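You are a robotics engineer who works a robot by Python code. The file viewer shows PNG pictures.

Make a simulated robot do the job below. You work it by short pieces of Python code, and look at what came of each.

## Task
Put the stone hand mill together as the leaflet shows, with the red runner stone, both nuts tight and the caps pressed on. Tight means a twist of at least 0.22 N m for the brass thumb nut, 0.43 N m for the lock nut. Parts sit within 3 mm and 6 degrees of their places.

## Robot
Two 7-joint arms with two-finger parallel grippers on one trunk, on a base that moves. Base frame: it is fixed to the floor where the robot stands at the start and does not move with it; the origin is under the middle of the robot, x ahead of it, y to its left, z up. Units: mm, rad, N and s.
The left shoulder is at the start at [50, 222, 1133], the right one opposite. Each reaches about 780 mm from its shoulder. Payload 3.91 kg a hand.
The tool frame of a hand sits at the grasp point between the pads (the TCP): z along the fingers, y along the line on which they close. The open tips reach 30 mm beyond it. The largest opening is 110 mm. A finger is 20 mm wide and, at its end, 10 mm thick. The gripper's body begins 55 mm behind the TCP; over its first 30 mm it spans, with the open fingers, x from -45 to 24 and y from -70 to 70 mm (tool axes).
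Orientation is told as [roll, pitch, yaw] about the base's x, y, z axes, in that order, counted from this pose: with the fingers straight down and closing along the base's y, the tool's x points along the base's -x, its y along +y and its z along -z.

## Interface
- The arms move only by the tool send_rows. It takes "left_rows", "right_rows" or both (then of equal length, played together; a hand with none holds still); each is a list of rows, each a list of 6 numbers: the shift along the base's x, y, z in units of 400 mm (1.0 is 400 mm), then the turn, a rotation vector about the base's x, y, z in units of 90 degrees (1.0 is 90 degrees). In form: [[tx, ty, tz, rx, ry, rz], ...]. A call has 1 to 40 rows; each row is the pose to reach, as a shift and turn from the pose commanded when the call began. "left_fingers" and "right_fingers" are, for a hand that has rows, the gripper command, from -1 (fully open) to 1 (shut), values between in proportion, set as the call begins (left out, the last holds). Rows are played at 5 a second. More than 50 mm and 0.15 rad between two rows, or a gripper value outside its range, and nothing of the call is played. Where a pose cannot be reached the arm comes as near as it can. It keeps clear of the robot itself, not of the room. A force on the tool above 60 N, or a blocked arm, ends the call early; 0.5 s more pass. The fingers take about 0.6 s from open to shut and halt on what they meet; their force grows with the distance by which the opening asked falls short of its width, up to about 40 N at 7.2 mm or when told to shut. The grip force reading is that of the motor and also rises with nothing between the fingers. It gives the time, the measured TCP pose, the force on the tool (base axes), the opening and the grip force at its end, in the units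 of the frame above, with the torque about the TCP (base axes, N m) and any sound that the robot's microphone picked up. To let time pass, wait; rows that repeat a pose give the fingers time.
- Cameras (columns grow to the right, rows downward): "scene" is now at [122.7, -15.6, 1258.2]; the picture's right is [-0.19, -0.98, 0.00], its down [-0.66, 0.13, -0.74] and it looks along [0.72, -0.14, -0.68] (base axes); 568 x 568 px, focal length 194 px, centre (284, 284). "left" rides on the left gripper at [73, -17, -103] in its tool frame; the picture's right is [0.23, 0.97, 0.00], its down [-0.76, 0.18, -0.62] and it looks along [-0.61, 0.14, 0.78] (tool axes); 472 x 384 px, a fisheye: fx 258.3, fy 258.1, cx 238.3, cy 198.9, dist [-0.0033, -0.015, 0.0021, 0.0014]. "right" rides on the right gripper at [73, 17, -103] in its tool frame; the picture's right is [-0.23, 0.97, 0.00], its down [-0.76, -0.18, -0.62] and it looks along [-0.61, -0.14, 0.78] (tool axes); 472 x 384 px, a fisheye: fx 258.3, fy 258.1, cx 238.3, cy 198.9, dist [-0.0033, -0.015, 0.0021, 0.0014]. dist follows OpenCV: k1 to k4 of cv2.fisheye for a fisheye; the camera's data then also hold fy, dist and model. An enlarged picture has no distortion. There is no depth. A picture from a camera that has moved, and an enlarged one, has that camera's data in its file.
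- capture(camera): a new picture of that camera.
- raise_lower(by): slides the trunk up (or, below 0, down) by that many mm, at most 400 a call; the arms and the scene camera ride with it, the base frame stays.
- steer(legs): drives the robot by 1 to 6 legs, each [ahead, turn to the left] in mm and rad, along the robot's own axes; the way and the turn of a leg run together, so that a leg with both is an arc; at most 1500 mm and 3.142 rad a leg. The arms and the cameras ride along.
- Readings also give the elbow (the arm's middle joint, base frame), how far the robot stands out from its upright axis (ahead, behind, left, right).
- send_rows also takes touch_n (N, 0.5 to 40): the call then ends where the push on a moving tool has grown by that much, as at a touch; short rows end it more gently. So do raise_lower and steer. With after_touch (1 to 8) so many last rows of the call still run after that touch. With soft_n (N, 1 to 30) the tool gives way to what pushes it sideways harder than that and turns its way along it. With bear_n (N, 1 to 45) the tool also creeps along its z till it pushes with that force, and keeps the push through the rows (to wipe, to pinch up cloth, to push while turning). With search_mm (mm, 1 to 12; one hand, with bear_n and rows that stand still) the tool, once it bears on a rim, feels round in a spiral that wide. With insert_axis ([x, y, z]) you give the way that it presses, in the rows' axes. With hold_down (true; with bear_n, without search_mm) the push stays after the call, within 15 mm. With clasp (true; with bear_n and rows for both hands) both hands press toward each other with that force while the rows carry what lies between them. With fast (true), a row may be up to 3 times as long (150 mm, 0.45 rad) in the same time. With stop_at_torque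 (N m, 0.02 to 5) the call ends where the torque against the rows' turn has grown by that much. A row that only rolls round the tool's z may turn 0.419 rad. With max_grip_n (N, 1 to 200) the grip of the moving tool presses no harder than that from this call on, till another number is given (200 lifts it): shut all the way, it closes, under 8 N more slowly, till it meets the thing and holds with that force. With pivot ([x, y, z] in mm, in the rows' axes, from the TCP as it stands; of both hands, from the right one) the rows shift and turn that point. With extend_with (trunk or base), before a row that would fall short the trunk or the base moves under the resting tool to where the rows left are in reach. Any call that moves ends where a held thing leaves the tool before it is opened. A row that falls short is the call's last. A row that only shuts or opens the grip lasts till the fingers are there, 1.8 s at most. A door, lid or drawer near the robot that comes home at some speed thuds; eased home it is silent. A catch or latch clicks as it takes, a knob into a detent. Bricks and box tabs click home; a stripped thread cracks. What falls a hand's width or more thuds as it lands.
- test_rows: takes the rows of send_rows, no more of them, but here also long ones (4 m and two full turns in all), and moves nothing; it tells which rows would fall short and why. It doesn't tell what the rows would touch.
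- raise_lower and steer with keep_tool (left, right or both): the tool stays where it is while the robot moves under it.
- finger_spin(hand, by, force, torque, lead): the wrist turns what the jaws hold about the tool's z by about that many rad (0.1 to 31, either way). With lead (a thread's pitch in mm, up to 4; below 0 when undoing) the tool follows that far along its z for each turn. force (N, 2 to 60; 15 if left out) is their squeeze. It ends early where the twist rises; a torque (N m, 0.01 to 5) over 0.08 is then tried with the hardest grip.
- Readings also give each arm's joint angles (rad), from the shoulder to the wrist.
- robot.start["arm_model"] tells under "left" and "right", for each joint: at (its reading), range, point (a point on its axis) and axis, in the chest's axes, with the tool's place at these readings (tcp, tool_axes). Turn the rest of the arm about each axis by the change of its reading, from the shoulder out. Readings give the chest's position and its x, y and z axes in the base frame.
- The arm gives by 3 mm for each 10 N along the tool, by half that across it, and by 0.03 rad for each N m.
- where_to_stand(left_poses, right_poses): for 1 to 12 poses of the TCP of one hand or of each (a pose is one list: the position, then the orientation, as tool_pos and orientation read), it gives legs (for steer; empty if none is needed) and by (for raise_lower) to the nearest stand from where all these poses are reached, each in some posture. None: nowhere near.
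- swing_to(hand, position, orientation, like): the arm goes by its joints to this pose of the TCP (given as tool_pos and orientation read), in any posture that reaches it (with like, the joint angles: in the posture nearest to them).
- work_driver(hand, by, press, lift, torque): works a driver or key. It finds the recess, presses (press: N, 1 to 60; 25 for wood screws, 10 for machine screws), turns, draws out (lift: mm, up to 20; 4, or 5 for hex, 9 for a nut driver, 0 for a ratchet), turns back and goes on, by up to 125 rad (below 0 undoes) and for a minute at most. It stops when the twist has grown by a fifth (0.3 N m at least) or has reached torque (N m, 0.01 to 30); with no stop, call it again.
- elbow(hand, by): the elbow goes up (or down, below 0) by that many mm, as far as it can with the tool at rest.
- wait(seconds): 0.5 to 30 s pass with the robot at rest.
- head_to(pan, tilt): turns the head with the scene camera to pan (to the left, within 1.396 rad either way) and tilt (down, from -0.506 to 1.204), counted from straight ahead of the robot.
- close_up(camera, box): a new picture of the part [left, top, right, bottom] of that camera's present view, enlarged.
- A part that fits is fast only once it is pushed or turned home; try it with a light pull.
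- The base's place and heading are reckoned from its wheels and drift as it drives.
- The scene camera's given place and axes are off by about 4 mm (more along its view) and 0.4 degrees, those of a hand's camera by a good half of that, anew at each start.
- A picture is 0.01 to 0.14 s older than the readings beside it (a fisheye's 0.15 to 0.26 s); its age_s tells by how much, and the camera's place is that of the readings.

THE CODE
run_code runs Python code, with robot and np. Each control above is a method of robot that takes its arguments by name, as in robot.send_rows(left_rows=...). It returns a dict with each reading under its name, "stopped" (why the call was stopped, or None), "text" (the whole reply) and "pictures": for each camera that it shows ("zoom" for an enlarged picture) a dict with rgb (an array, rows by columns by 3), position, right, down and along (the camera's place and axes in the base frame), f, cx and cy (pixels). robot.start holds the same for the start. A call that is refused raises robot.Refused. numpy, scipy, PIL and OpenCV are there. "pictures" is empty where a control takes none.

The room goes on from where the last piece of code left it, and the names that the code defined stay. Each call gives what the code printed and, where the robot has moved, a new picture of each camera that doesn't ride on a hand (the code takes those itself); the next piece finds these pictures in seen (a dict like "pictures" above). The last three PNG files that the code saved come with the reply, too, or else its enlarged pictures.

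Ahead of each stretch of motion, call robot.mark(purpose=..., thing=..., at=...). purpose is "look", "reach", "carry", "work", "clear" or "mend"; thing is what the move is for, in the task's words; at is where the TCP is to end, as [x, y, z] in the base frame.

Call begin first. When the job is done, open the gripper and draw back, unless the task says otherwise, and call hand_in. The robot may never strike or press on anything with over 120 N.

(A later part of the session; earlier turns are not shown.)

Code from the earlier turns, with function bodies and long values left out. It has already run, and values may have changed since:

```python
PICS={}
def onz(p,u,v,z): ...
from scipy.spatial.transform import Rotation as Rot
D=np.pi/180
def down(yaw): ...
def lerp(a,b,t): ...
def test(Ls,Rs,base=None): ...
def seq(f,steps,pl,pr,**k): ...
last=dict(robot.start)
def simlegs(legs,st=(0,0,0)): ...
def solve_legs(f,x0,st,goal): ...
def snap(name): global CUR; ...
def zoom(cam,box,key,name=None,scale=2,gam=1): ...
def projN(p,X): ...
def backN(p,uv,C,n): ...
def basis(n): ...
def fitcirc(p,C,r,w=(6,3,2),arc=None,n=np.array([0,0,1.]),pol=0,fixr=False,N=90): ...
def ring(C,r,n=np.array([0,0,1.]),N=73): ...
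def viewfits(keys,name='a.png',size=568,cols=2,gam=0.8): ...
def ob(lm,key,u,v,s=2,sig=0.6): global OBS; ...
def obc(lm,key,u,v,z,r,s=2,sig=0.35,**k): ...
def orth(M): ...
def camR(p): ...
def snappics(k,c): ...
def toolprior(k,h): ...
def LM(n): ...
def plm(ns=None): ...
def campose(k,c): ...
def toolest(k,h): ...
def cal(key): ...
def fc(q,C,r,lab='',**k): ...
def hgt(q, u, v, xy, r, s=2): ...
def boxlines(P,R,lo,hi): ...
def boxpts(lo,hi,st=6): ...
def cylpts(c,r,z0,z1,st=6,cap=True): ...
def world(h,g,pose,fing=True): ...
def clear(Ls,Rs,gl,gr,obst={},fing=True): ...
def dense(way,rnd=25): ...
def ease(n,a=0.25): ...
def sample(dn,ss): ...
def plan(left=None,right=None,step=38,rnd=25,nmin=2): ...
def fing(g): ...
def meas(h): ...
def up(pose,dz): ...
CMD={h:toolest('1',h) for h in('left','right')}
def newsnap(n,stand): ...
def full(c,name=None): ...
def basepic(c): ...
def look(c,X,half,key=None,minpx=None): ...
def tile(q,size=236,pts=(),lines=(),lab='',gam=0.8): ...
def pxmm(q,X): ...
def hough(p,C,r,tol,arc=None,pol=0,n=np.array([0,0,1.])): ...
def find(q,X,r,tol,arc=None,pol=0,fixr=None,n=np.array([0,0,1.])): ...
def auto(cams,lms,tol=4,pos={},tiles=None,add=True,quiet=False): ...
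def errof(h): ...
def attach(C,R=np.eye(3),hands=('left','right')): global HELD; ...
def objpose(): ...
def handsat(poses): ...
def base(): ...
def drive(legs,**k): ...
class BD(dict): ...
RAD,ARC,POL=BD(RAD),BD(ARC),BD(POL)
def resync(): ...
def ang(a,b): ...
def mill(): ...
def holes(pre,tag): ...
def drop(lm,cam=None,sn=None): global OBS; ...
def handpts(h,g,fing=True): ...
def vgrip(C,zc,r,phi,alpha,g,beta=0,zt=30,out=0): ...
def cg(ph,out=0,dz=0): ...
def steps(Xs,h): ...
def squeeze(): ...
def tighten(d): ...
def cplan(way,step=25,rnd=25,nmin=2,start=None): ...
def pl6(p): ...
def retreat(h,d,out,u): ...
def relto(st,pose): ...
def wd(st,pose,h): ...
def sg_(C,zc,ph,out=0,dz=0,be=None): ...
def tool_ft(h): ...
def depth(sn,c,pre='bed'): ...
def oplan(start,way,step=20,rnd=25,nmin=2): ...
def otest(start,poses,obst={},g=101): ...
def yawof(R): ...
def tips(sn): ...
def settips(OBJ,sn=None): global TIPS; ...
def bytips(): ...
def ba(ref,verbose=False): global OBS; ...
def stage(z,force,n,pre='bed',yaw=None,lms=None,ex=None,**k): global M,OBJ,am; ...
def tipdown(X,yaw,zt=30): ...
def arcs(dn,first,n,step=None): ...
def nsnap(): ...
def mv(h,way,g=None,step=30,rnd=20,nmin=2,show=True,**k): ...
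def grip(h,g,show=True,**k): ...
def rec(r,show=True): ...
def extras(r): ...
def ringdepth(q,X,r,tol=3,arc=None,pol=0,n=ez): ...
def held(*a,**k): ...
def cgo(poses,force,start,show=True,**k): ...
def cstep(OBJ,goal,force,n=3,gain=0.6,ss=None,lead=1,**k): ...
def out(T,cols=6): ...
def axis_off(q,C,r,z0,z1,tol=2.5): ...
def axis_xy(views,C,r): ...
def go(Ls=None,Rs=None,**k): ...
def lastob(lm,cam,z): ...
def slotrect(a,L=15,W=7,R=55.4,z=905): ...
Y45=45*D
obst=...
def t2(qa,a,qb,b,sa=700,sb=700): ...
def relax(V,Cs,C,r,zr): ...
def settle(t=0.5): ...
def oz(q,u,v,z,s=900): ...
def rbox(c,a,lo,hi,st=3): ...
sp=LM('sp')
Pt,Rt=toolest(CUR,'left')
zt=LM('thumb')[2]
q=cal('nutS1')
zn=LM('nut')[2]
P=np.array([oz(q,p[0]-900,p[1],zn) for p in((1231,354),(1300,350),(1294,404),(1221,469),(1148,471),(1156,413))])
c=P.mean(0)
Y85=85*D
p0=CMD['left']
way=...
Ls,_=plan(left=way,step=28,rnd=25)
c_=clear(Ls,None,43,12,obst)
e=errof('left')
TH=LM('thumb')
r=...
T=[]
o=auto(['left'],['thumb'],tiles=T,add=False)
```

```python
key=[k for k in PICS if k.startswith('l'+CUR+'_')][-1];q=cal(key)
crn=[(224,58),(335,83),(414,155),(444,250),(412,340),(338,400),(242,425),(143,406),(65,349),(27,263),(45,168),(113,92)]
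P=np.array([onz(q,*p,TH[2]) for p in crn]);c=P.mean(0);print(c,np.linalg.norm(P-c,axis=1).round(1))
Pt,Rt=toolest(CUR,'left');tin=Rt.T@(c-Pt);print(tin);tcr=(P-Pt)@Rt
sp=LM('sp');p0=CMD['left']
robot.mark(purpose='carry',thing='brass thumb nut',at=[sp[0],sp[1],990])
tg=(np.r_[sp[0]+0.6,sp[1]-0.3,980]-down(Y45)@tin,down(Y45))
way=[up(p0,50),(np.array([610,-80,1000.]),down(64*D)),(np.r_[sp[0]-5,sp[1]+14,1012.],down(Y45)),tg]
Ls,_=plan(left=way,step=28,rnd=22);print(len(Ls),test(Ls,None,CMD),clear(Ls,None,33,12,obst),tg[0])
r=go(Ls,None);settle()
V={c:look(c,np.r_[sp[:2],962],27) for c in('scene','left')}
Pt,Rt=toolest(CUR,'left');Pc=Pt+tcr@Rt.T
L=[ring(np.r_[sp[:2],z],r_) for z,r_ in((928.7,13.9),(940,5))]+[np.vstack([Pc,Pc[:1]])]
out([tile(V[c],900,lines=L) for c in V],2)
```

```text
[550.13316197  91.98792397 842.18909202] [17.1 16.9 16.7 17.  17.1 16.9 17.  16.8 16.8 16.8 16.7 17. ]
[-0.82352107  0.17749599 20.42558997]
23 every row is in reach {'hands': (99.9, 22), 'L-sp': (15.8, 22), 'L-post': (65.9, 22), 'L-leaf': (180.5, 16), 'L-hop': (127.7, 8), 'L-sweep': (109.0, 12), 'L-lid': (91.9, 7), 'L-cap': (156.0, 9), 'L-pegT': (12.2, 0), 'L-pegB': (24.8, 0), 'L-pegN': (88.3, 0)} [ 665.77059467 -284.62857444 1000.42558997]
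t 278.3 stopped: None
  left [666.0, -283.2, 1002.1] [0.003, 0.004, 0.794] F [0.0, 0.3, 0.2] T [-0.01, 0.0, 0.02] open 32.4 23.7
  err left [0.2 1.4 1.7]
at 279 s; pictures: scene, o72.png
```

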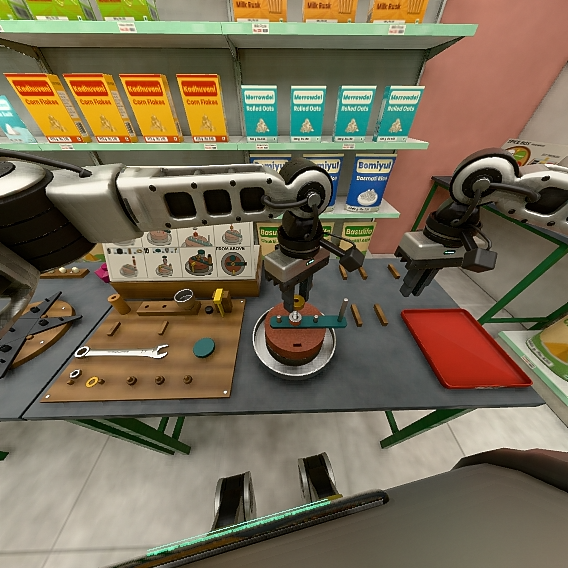

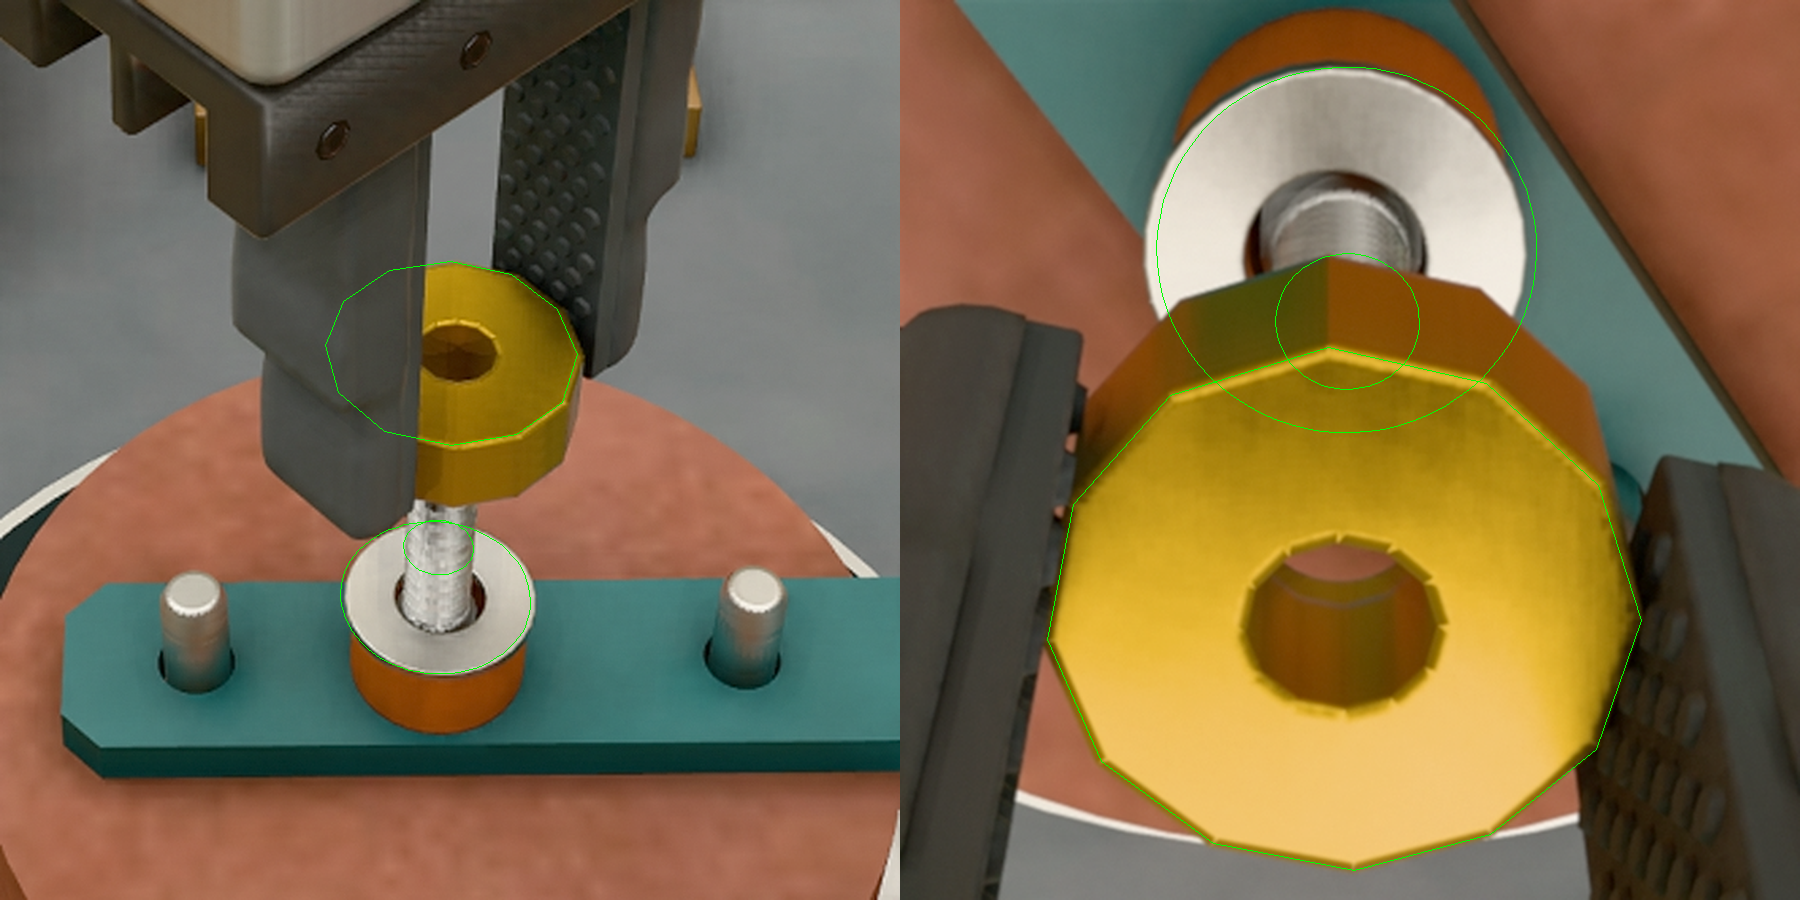

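```python
X=Pt+Rt@tin
d=relax(V,{'scene':X,'left':X},sp,4.9,{'scene':(932,942),'left':(930,934)});print(d,X-sp)
print(Rot.from_matrix(Rt@down(Y45).T).as_rotvec()/D, last['left_joints'] if 'left_joints' in last else [k for k in last if 'joint' in k])
print([j['range'] for j in robot.start['arm_model']['left']['joints']] if 'joints' in robot.start['arm_model']['left'] else robot.start['arm_model']['left'].keys())
out([tile(V['left'],300)])
```

```text
scene axis -0.75 part 0.06 [ 0.04  1.   -0.  ]
left axis 0.9 part -0.49 [-0.85  0.52  0.  ]
[2.07354695 0.72702462] [ 0.59976082  0.03622245 23.51482773]
[-0.13522117  0.2680579   0.37803828] ['left_joint angles', 'right_joint angles']
dict_keys(['at', 'range', 'point', 'axis', 'slides', 'tcp', 'tool_axes'])
at 279 s; pictures: o73.png
```

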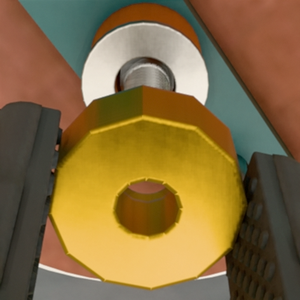

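```python
print(robot.start['arm_model']['left']['range'],last['left_joint angles'])
p0=CMD['left']
r=mv('left',[up(p0,[-0.1,-0.3,-3]),up(p0,[-0.1,-0.3,-20])],step=3,rnd=2,touch_n=4)
print(CMD['left'][0],p0[0]);settle()
out([tile(look(c,np.r_[sp[:2],958],27),600) for c in('scene','left')],2)
```

```text
[[-1.15192, 2.96706], [-0.40143, 2.56563], [-2.56563, 2.56563], [0.03491, 2.51327], [-2.86234, 2.86234], [-2.00713, 2.00713], [-3.00197, 3.00197]] [1.728, -0.019, -1.58, 1.51, -1.407, 1.567, -1.058]
t 281.1 stopped: stopped in row 9 (left hand): the force on the tool changed by as much as was asked; the commanded pose now lies on the row's line, as far along as the tool got
  left [665.6, -283.5, 985.1] [0.003, 0.005, 0.79] F [0.3, 1.1, -1.9] T [0.05, -0.01, -0.01] open 32.4 24.0
  >> stopped in row 9 (left hand): the force on the tool changed by as much as was asked; the commanded pose now lies on the row's line, as far along as the tool got
  err left [-0.1  1.4  4.7]
[ 665.67059467 -284.92857444  985.10808424] [ 665.77059467 -284.62857444 1000.42558997]
at 282 s; pictures: scene, o74.png
```

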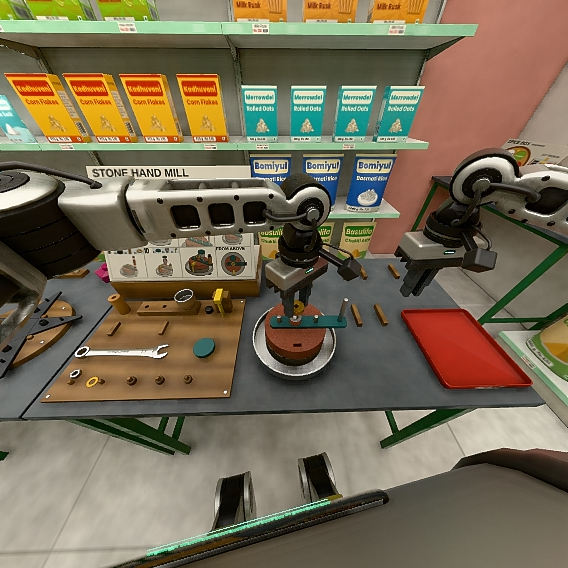

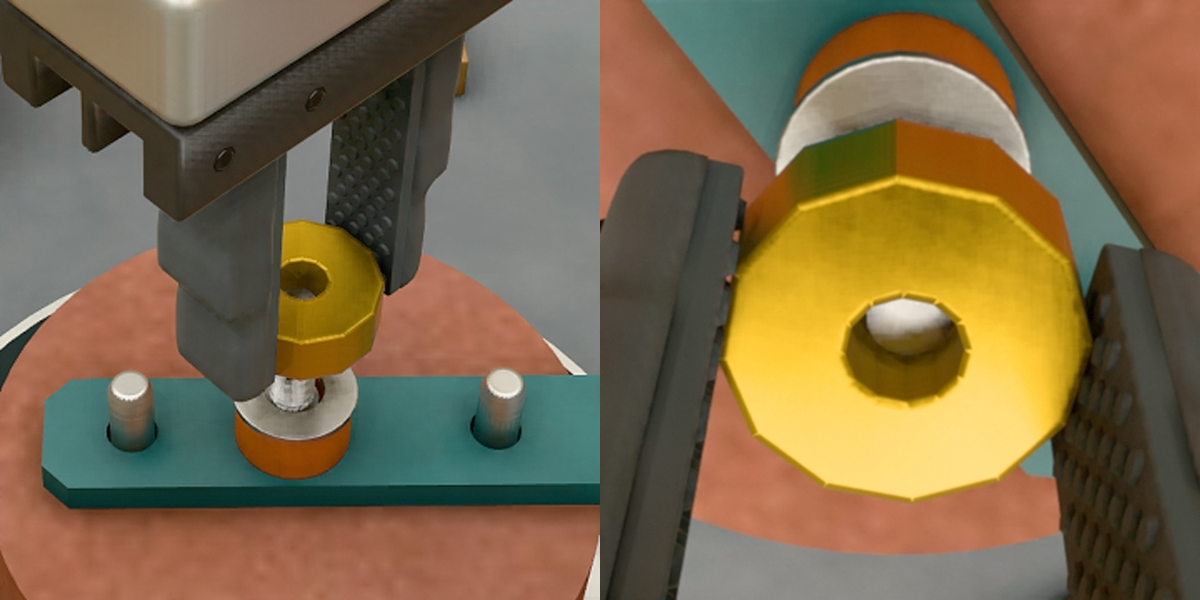

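```python
def ztop(r,zg,lab='',cam='scene',tol=3,arc=None,axis=None,T=None):
    a=(LM('sp')+[0,-0.4,0]) if axis is None else axis;X=np.r_[a[:2],zg];q=look(cam,X,r*1.3+8,minpx=14);f=find(q,X,r,tol,arc,0)
    d=f['C']-q['position'];t=((X-q['position'])[:2]@d[:2])/(d[:2]@d[:2]);Y=q['position']+t*d
    if T is not None:T.append(tile(q,400,lab=lab))
    print(lab,'z',round(Y[2],1),'side',round(np.linalg.norm((Y-X)[:2]),1),'d',round(2*f['r'],1),'med',round(f['med'],2));return Y[2]
T=[];z0=ztop(5.4,964.5,'before',T=T)
robot.mark(purpose='work',thing='brass thumb nut',at=[665.6,-284.5,964])
r=rec(robot.finger_spin(hand='left',by=6.28,force=15,lead=1.5));extras(r);print(last['left_joint angles'])
settle();CMD['left']=meas('left')
z1=ztop(5.4,963,'after',T=T,tol=4)
T+=[tile(look(c,np.r_[sp[:2],955],27),400) for c in('scene','left')];out(T,4)
```

```text
before z 964.7 side 0.6 d 10.4 med 0.58
t 303.1 stopped: the grip shut on nothing
  left [666.4, -284.0, 980.3] [0.0, 0.001, 2.362] F [0.8, 0.1, -0.5] T [0.0, 0.02, 0.02] open 9.2 15.8
  >> fingers rolled: 1.571 | strokes: 2 | stopped: the grip shut on nothing
[1.73, -0.023, -1.648, 1.52, -1.408, 1.499, 0.517]
after z 957.0 side 1.0 d 10.6 med 1.13
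at 304 s; pictures: scene, o75.png
```

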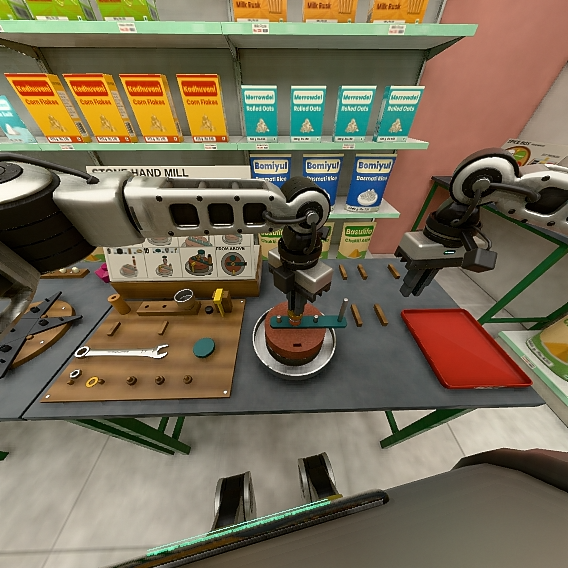

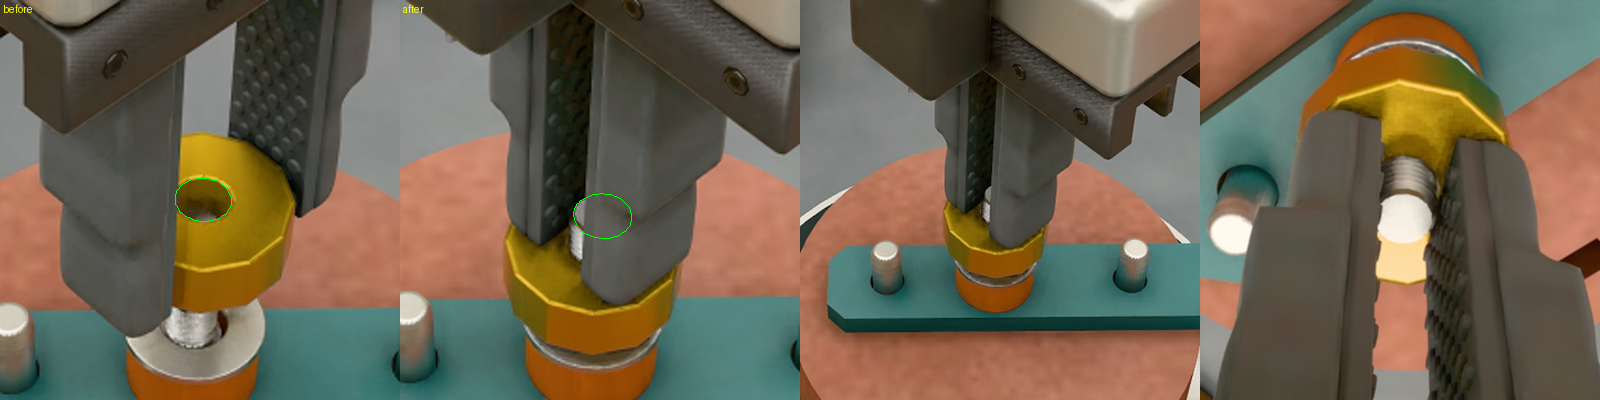

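```python
CMD['left']=(np.array([665.7,-284.7,980.3]),down(135*D))
robot.mark(purpose='mend',thing='brass thumb nut',at=[665.7,-284.7,968])
r=grip('left',42);settle()
def polyring(C,r,a0,n=12): t=a0+np.arange(n+1)*2*np.pi/n;return np.c_[C[0]+r*np.cos(t),C[1]+r*np.sin(t),np.full(n+1,C[2])]
T=[];z1=ztop(16.7,947,'after',T=T,tol=4,arc=[(-180,180)])
qs=look('scene',np.r_[sp[:2],942],24,minpx=16);ql=look('left',np.r_[sp[:2],945],27)
T=[tile(q,800,lines=[ring(np.r_[sp[0],sp[1]-.4,z1],16.9),ring(np.r_[sp[0],sp[1]-.7,928.7],13.9)]) for q in(qs,ql)];out(T,2)
```

```text
t 304.2 stopped: None
  left [666.4, -284.0, 980.3] [0.0, 0.001, 2.362] F [0.7, -0.1, -0.5] T [0.0, -0.02, -0.01] open 42.4 0.1
  err left [0.7 0.7 0. ]
after z 949.0 side 0.3 d 33.4 med 1.02
at 305 s; pictures: scene, o76.png
```

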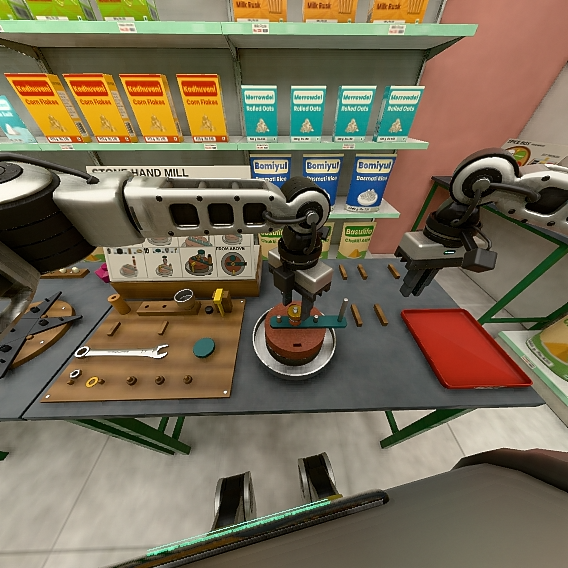

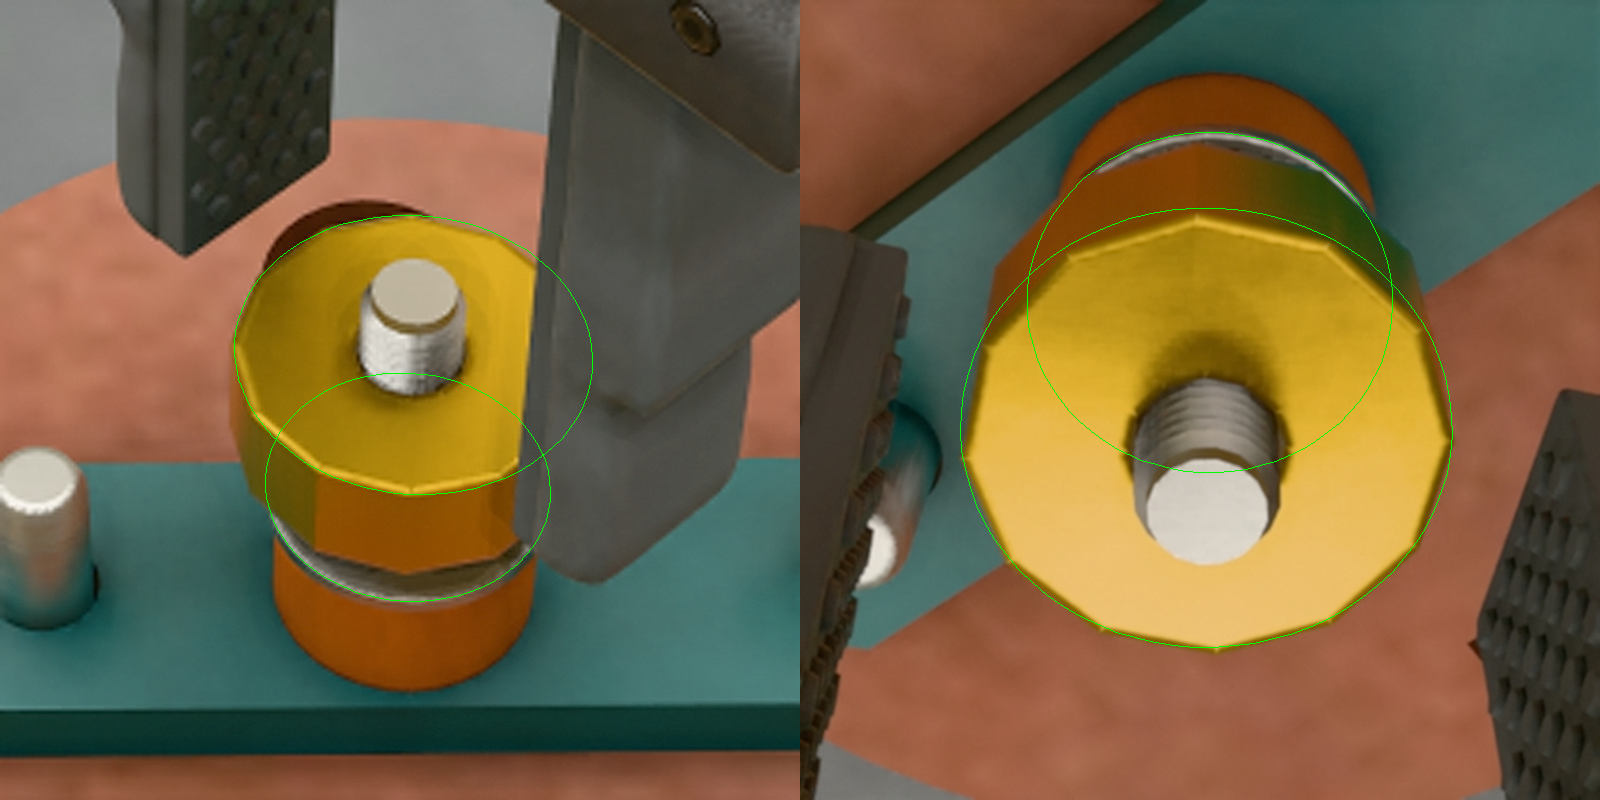

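```python
c=np.r_[sp[0],sp[1]-0.4,0];Pt=toolest(CUR,'left')[0];print(Pt)
r=mv('left',[(np.array([665.5,-284.7,969.3]),down(135*D))],step=6)
robot.mark(purpose='work',thing='brass thumb nut',at=[665.5,-284.7,964])
r=rec(robot.finger_spin(hand='left',by=27,force=15,lead=1.5,torque=0.32));extras(r);print(last['left_joint angles'])
settle();CMD['left']=meas('left')
T=[];z1=ztop(16.7,944,'after',T=T,tol=4,arc=[(-180,180)])
qs=look('scene',np.r_[sp[:2],942],24,minpx=16);ql=look('left',np.r_[sp[:2],945],27)
T=[tile(q,800,lines=[ring(np.r_[sp[0],sp[1]-.4,z1],16.9),ring(np.r_[sp[0],sp[1]-.7,928.7],13.9)]) for q in(qs,ql)];out(T,2)
```

```text
[ 666.14388672 -284.65865301  980.5118225 ]
t 305.6 stopped: None
  left [666.8, -283.1, 969.6] [0.002, 0.001, 2.362] F [0.2, -0.3, 0.0] T [0.02, -0.01, 0.04] open 42.4 0.1
  err left [1.3 1.6 0.3]
t 368.0 stopped: None
  left [664.5, -282.4, 963.2] [0.006, 0.002, -0.793] F [-0.6, -0.4, 0.0] T [0.03, 0.0, 0.0] open 50.7 0.1
  >> fingers rolled: 18.85 | strokes: 7
[1.6, -0.019, -1.564, 1.531, -1.546, 1.583, -2.62]
after z 944.5 side 0.2 d 33.4 med 0.77
at 369 s; pictures: scene, o77.png
```

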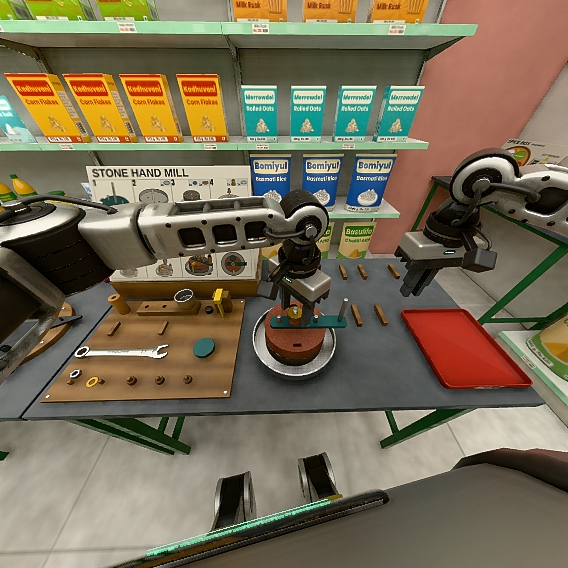

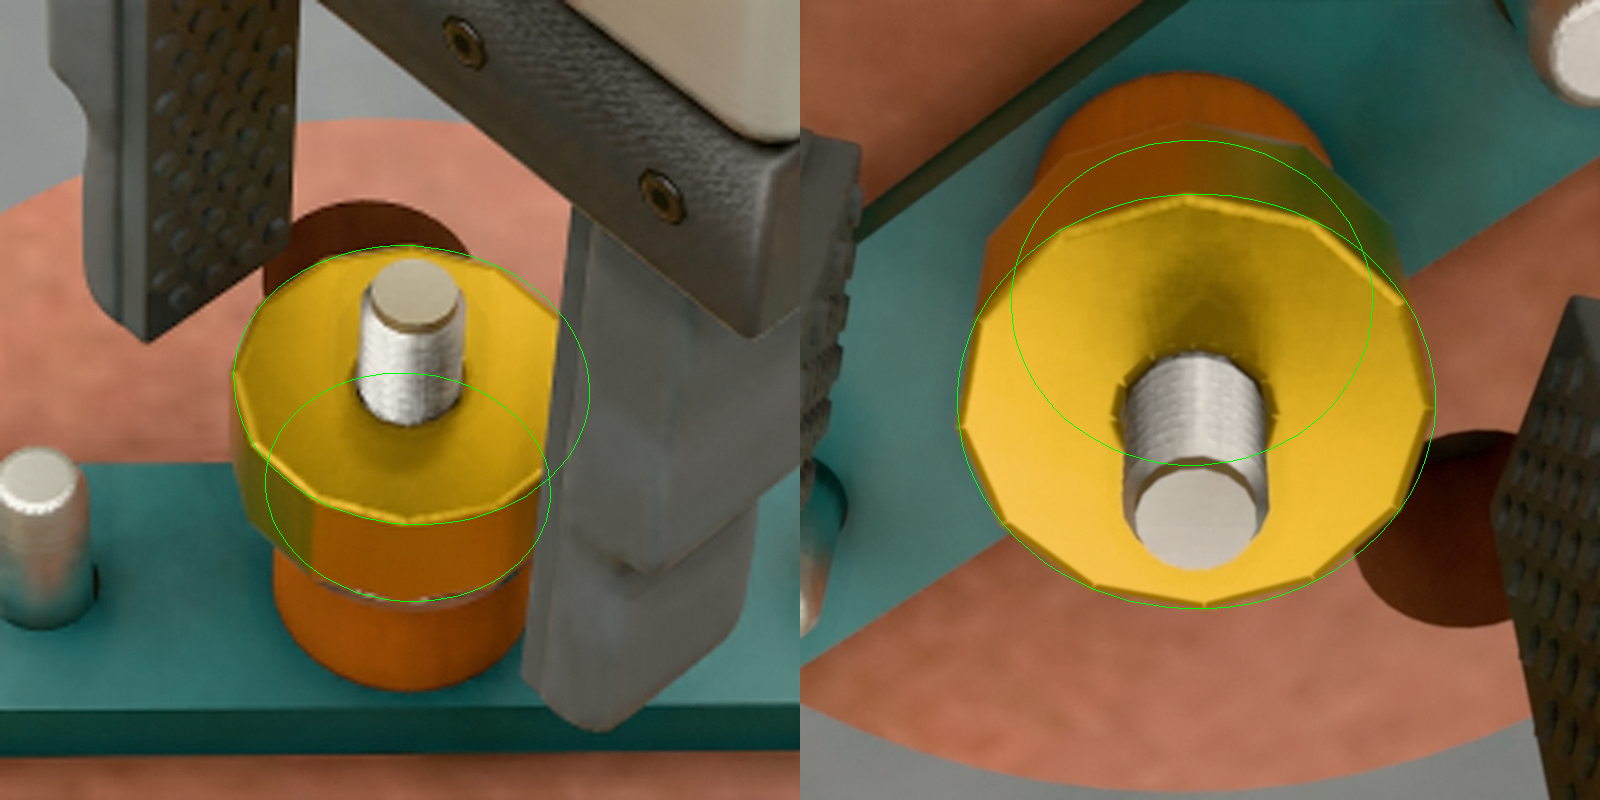

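```python
r=rec(robot.finger_spin(hand='left',by=9,force=15,lead=1.5,torque=0.32));extras(r);print(last['left_joint angles'])
settle();CMD['left']=meas('left')
T=[];z1=ztop(16.7,944,'after',T=T,tol=4,arc=[(-180,180)])
qs=look('scene',np.r_[sp[:2],930],50,minpx=16);ql=look('left',np.r_[sp[:2],945],27)
T=[tile(q,800,lines=[ring(np.r_[sp[0],sp[1]-.4,z1],16.9),slotrect(4.36*D,17)]) for q in(qs,ql)];out(T,2)
```

```text
t 415.9 stopped: the twist at the wrist rose to the torque asked for
  left [665.6, -284.8, 962.1] [-0.001, -0.006, 1.892] F [-0.7, -0.2, 0.1] T [0.04, -0.01, 0.03] open 50.5 0.1
  >> fingers rolled: 6.685 | strokes: 5 | stopped: the twist at the wrist rose to the torque asked for
[1.616, -0.024, -1.59, 1.522, -1.525, 1.56, 0.059]
after z 943.0 side 0.0 d 33.4 med 0.78
at 416 s; pictures: scene, o78.png
```

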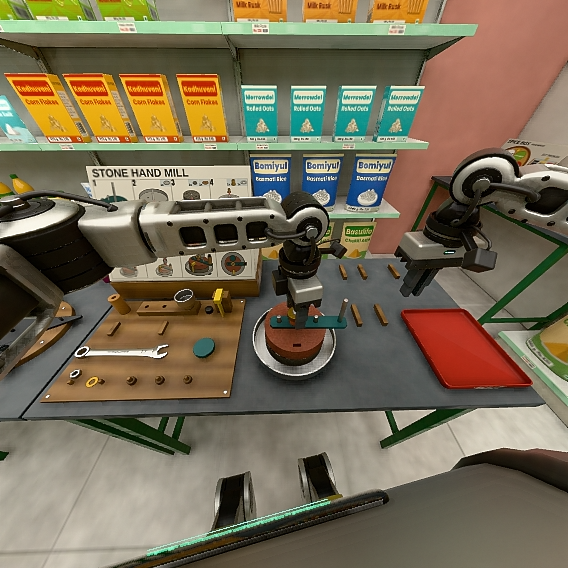

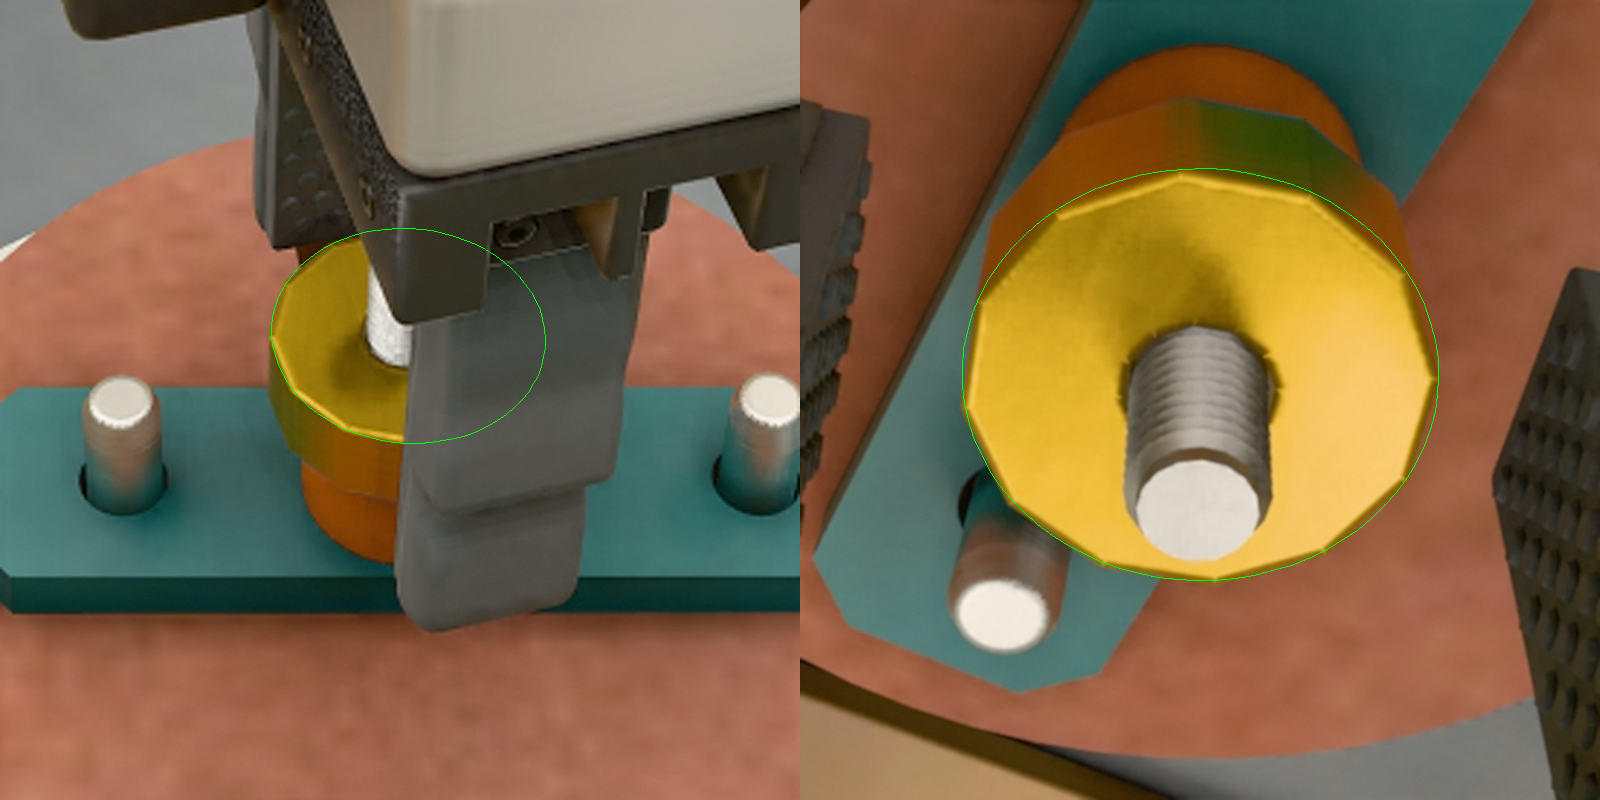

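```python
CMD['left']=(np.array([665.5,-284.7,962.1]),down(1.892))
YN=37.5*D;N=np.array([556.7,197.3,835.2]);p0=CMD['left'];NG=N+3*np.array([np.cos(YN),np.sin(YN),0])
obst['handle']=cylpts(LM('handle'),13,827,886,3)
way=[up(p0,42),(np.array([625,-120,1000.]),down(78*D)),(np.r_[NG[0]+4,NG[1]-20,920],down(YN+3*D)),tipdown([NG[0],NG[1],850],YN)]
Ls,_=plan(left=way,step=30,rnd=25);c_=clear(Ls,None,50,12,obst);print(len(Ls),test(Ls,None,CMD),c_)
if min(v[0] for v in c_.values())>9:
    robot.mark(purpose='reach',thing='lock nut',at=[NG[0],NG[1],860])
    r=go(Ls,None,gl=28);settle()
    T=[];o=auto(['scene','left'],['bwash','nut'],tiles=T);auto(['scene'],['sp'],tiles=T)
    ba('60');print(errof('left'),LM('nut'));out(T,8)
    q8=look('scene',[880,-80,985],60);full('left','l.png')
    qm=look('scene',[660,-300,930],85);out([tile(qm,800,lines=[slotrect(4.36*D,17)]),tile(look('scene',[870,-40,960],110),1000)],2)
```

```text
29 every row is in reach {'hands': (83.4, 0), 'L-sp': (18.8, 0), 'L-post': (77.5, 0), 'L-leaf': (162.9, 0), 'L-hop': (107.9, 17), 'L-sweep': (91.8, 13), 'L-lid': (97.7, 17), 'L-cap': (141.1, 15), 'L-pegT': (75.1, 20), 'L-pegB': (42.1, 28), 'L-pegN': (18.6, 28), 'L-handle': (111.0, 28)}
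t 422.5 stopped: None
  left [561.1, 199.7, 878.7] [-0.003, -0.01, 0.66] F [0.3, 0.4, 0.7] T [0.05, -0.02, 0.0] open 28.5 0.1
  err left [ 2.   0.6 -1.3]
  scene bwash off [0.2 0. ] d 21.7 med 0.21 
  scene nut off [ 0.2 -0.1] d 10.7 med 0.27 
  left bwash off [ 0.9 -1.3] d 21.8 med 0.18 
  left nut off [ 1. -1.] d 10.8 med 0.16 
  scene sp off [ 0.  -0.2] d 8.0 med 0.16 
[ 0.3232229   1.06075226 -0.68969371] [556.72994387 197.20034597 835.43109966]
at 423 s; pictures: scene, o79.png, l.png, o80.png
```

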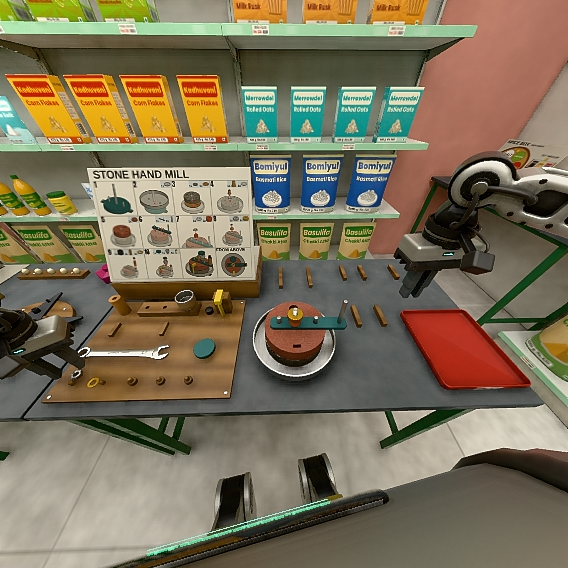

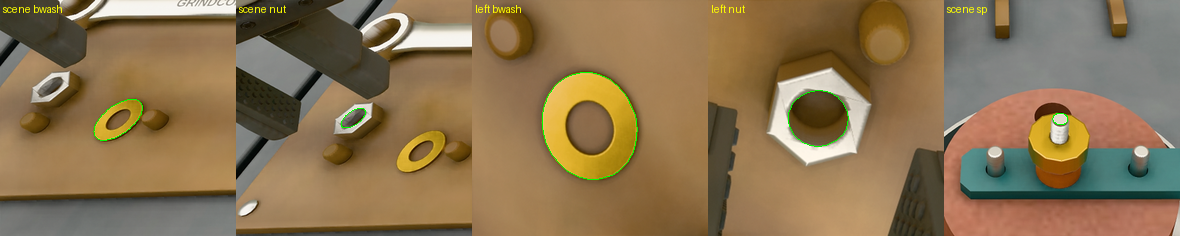

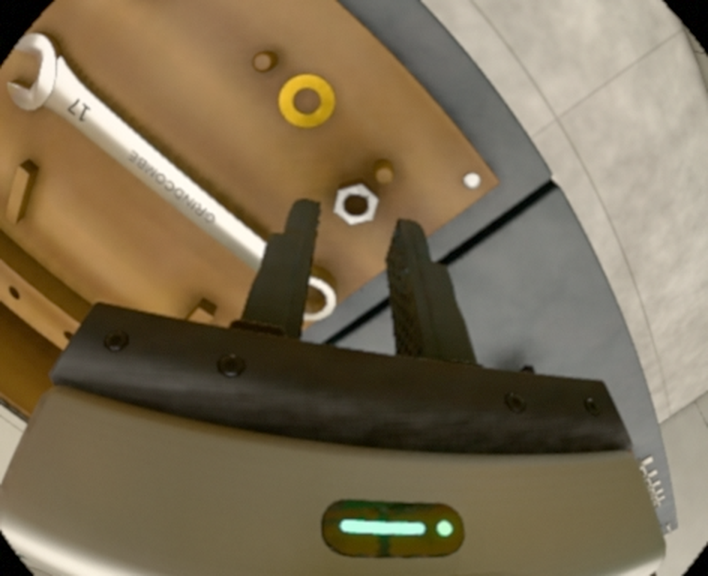

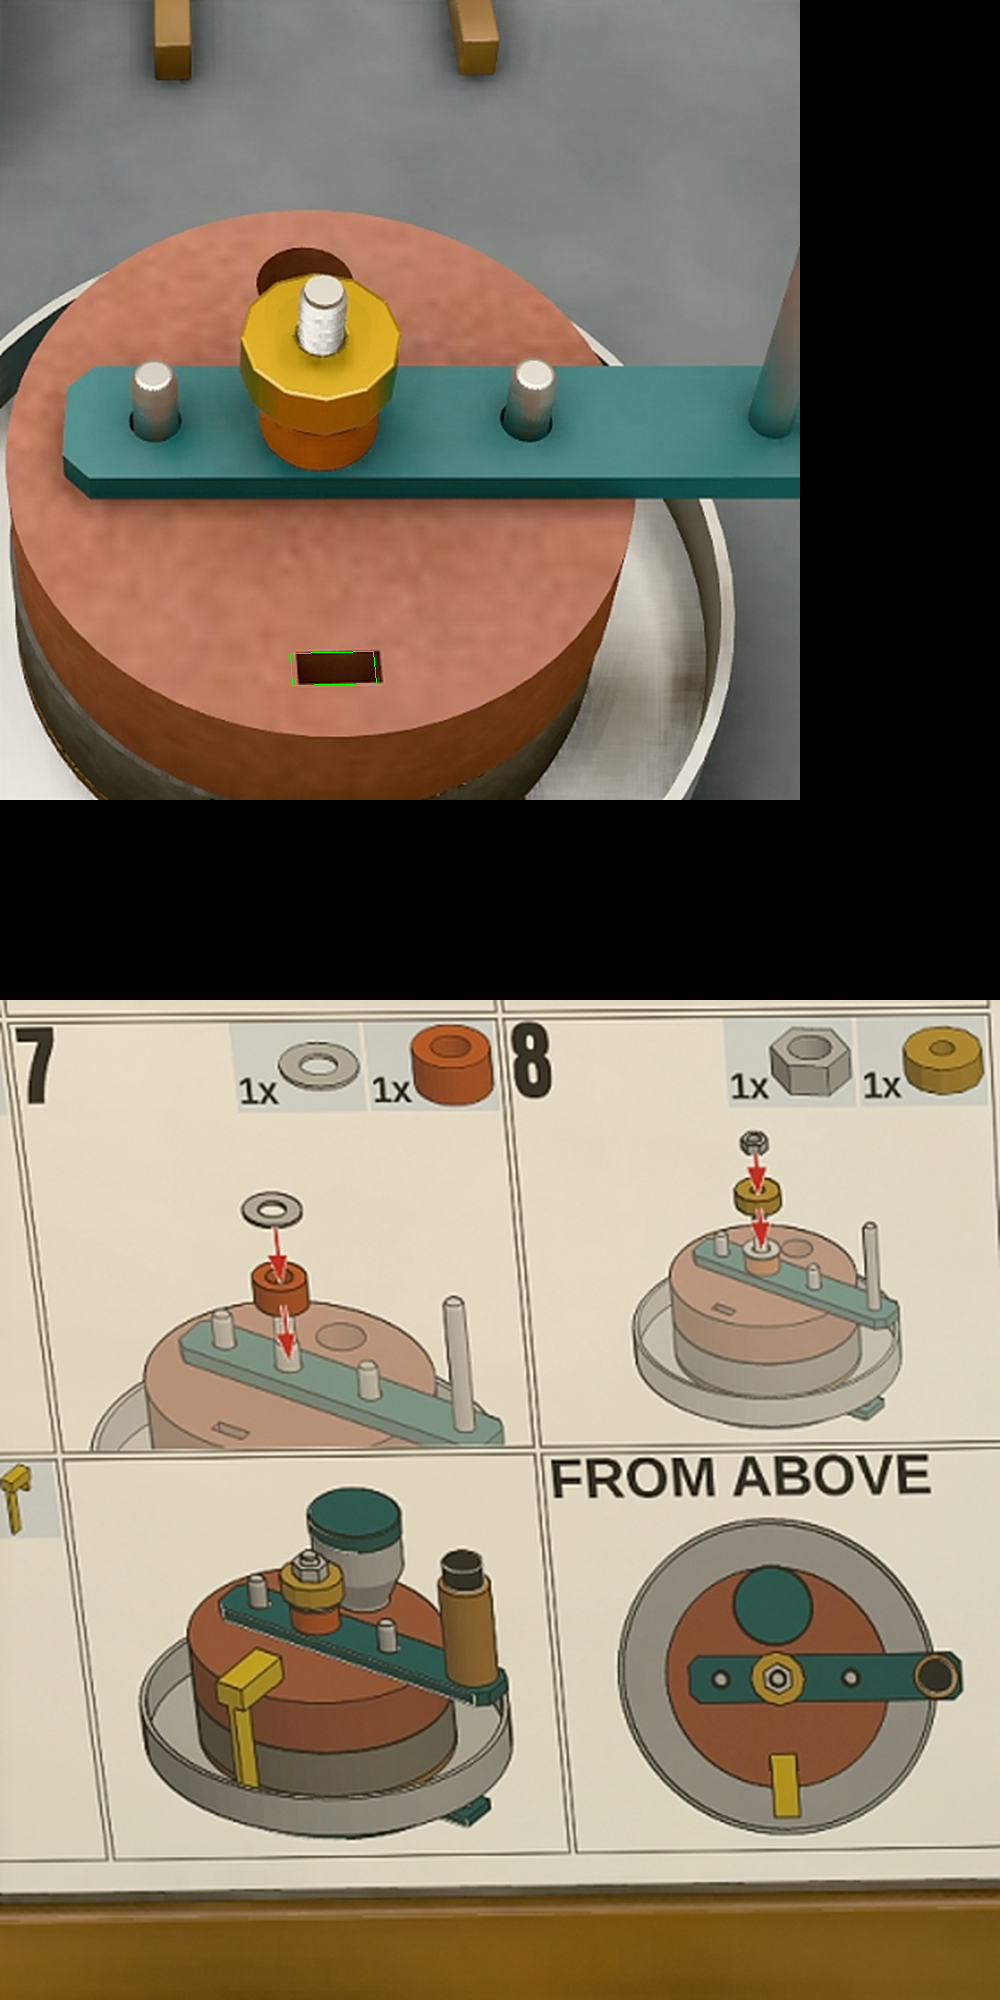

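```python
e=errof('left');N=LM('nut');NG=N+3*np.array([np.cos(YN),np.sin(YN),0])
tg=tipdown(np.r_[NG[:2],829.8]-e,YN)
print(clear([(tg[0]+e,tg[1])],None,28,12,{'p':obst['pegN']}),clear([(tg[0]+e,tg[1])],None,17,12,{'p':obst['pegN']}))
r=mv('left',[up(tg,10),tg],step=6,rnd=5,touch_n=5)
if not r['stopped']: r=grip('left',0,max_grip_n=20)
settle()
RAD['nut']=5.35
T=[];o=auto(['left','scene'],['nut'],tiles=T,add=False)
out(T+[tile(look(c,N,20),600) for c in('scene','left')],4)
```

```text
{'hands': (608.7, 0), 'L-p': (4.6, 0)} {'hands': (608.7, 0), 'L-p': (3.2, 0)}
t 424.4 stopped: None
  left [559.3, 199.6, 858.6] [-0.003, -0.01, 0.66] F [-0.6, -0.5, -0.3] T [-0.01, 0.0, 0.0] open 28.5 0.1
  err left [ 0.5  1.6 -1.9]
t 425.5 stopped: None
  left [559.3, 199.5, 858.5] [-0.003, -0.01, 0.66] F [-0.6, -0.6, 0.0] T [-0.02, 0.03, -0.01] open 16.5 19.4
  err left [ 0.5  1.5 -2. ]
  left nut off [ 0.4 -0.7] d 10.6 med 0.18 
  scene nut off [ 0.1 -0.1] d 10.7 med 0.51
at 426 s; pictures: scene, o81.png
```

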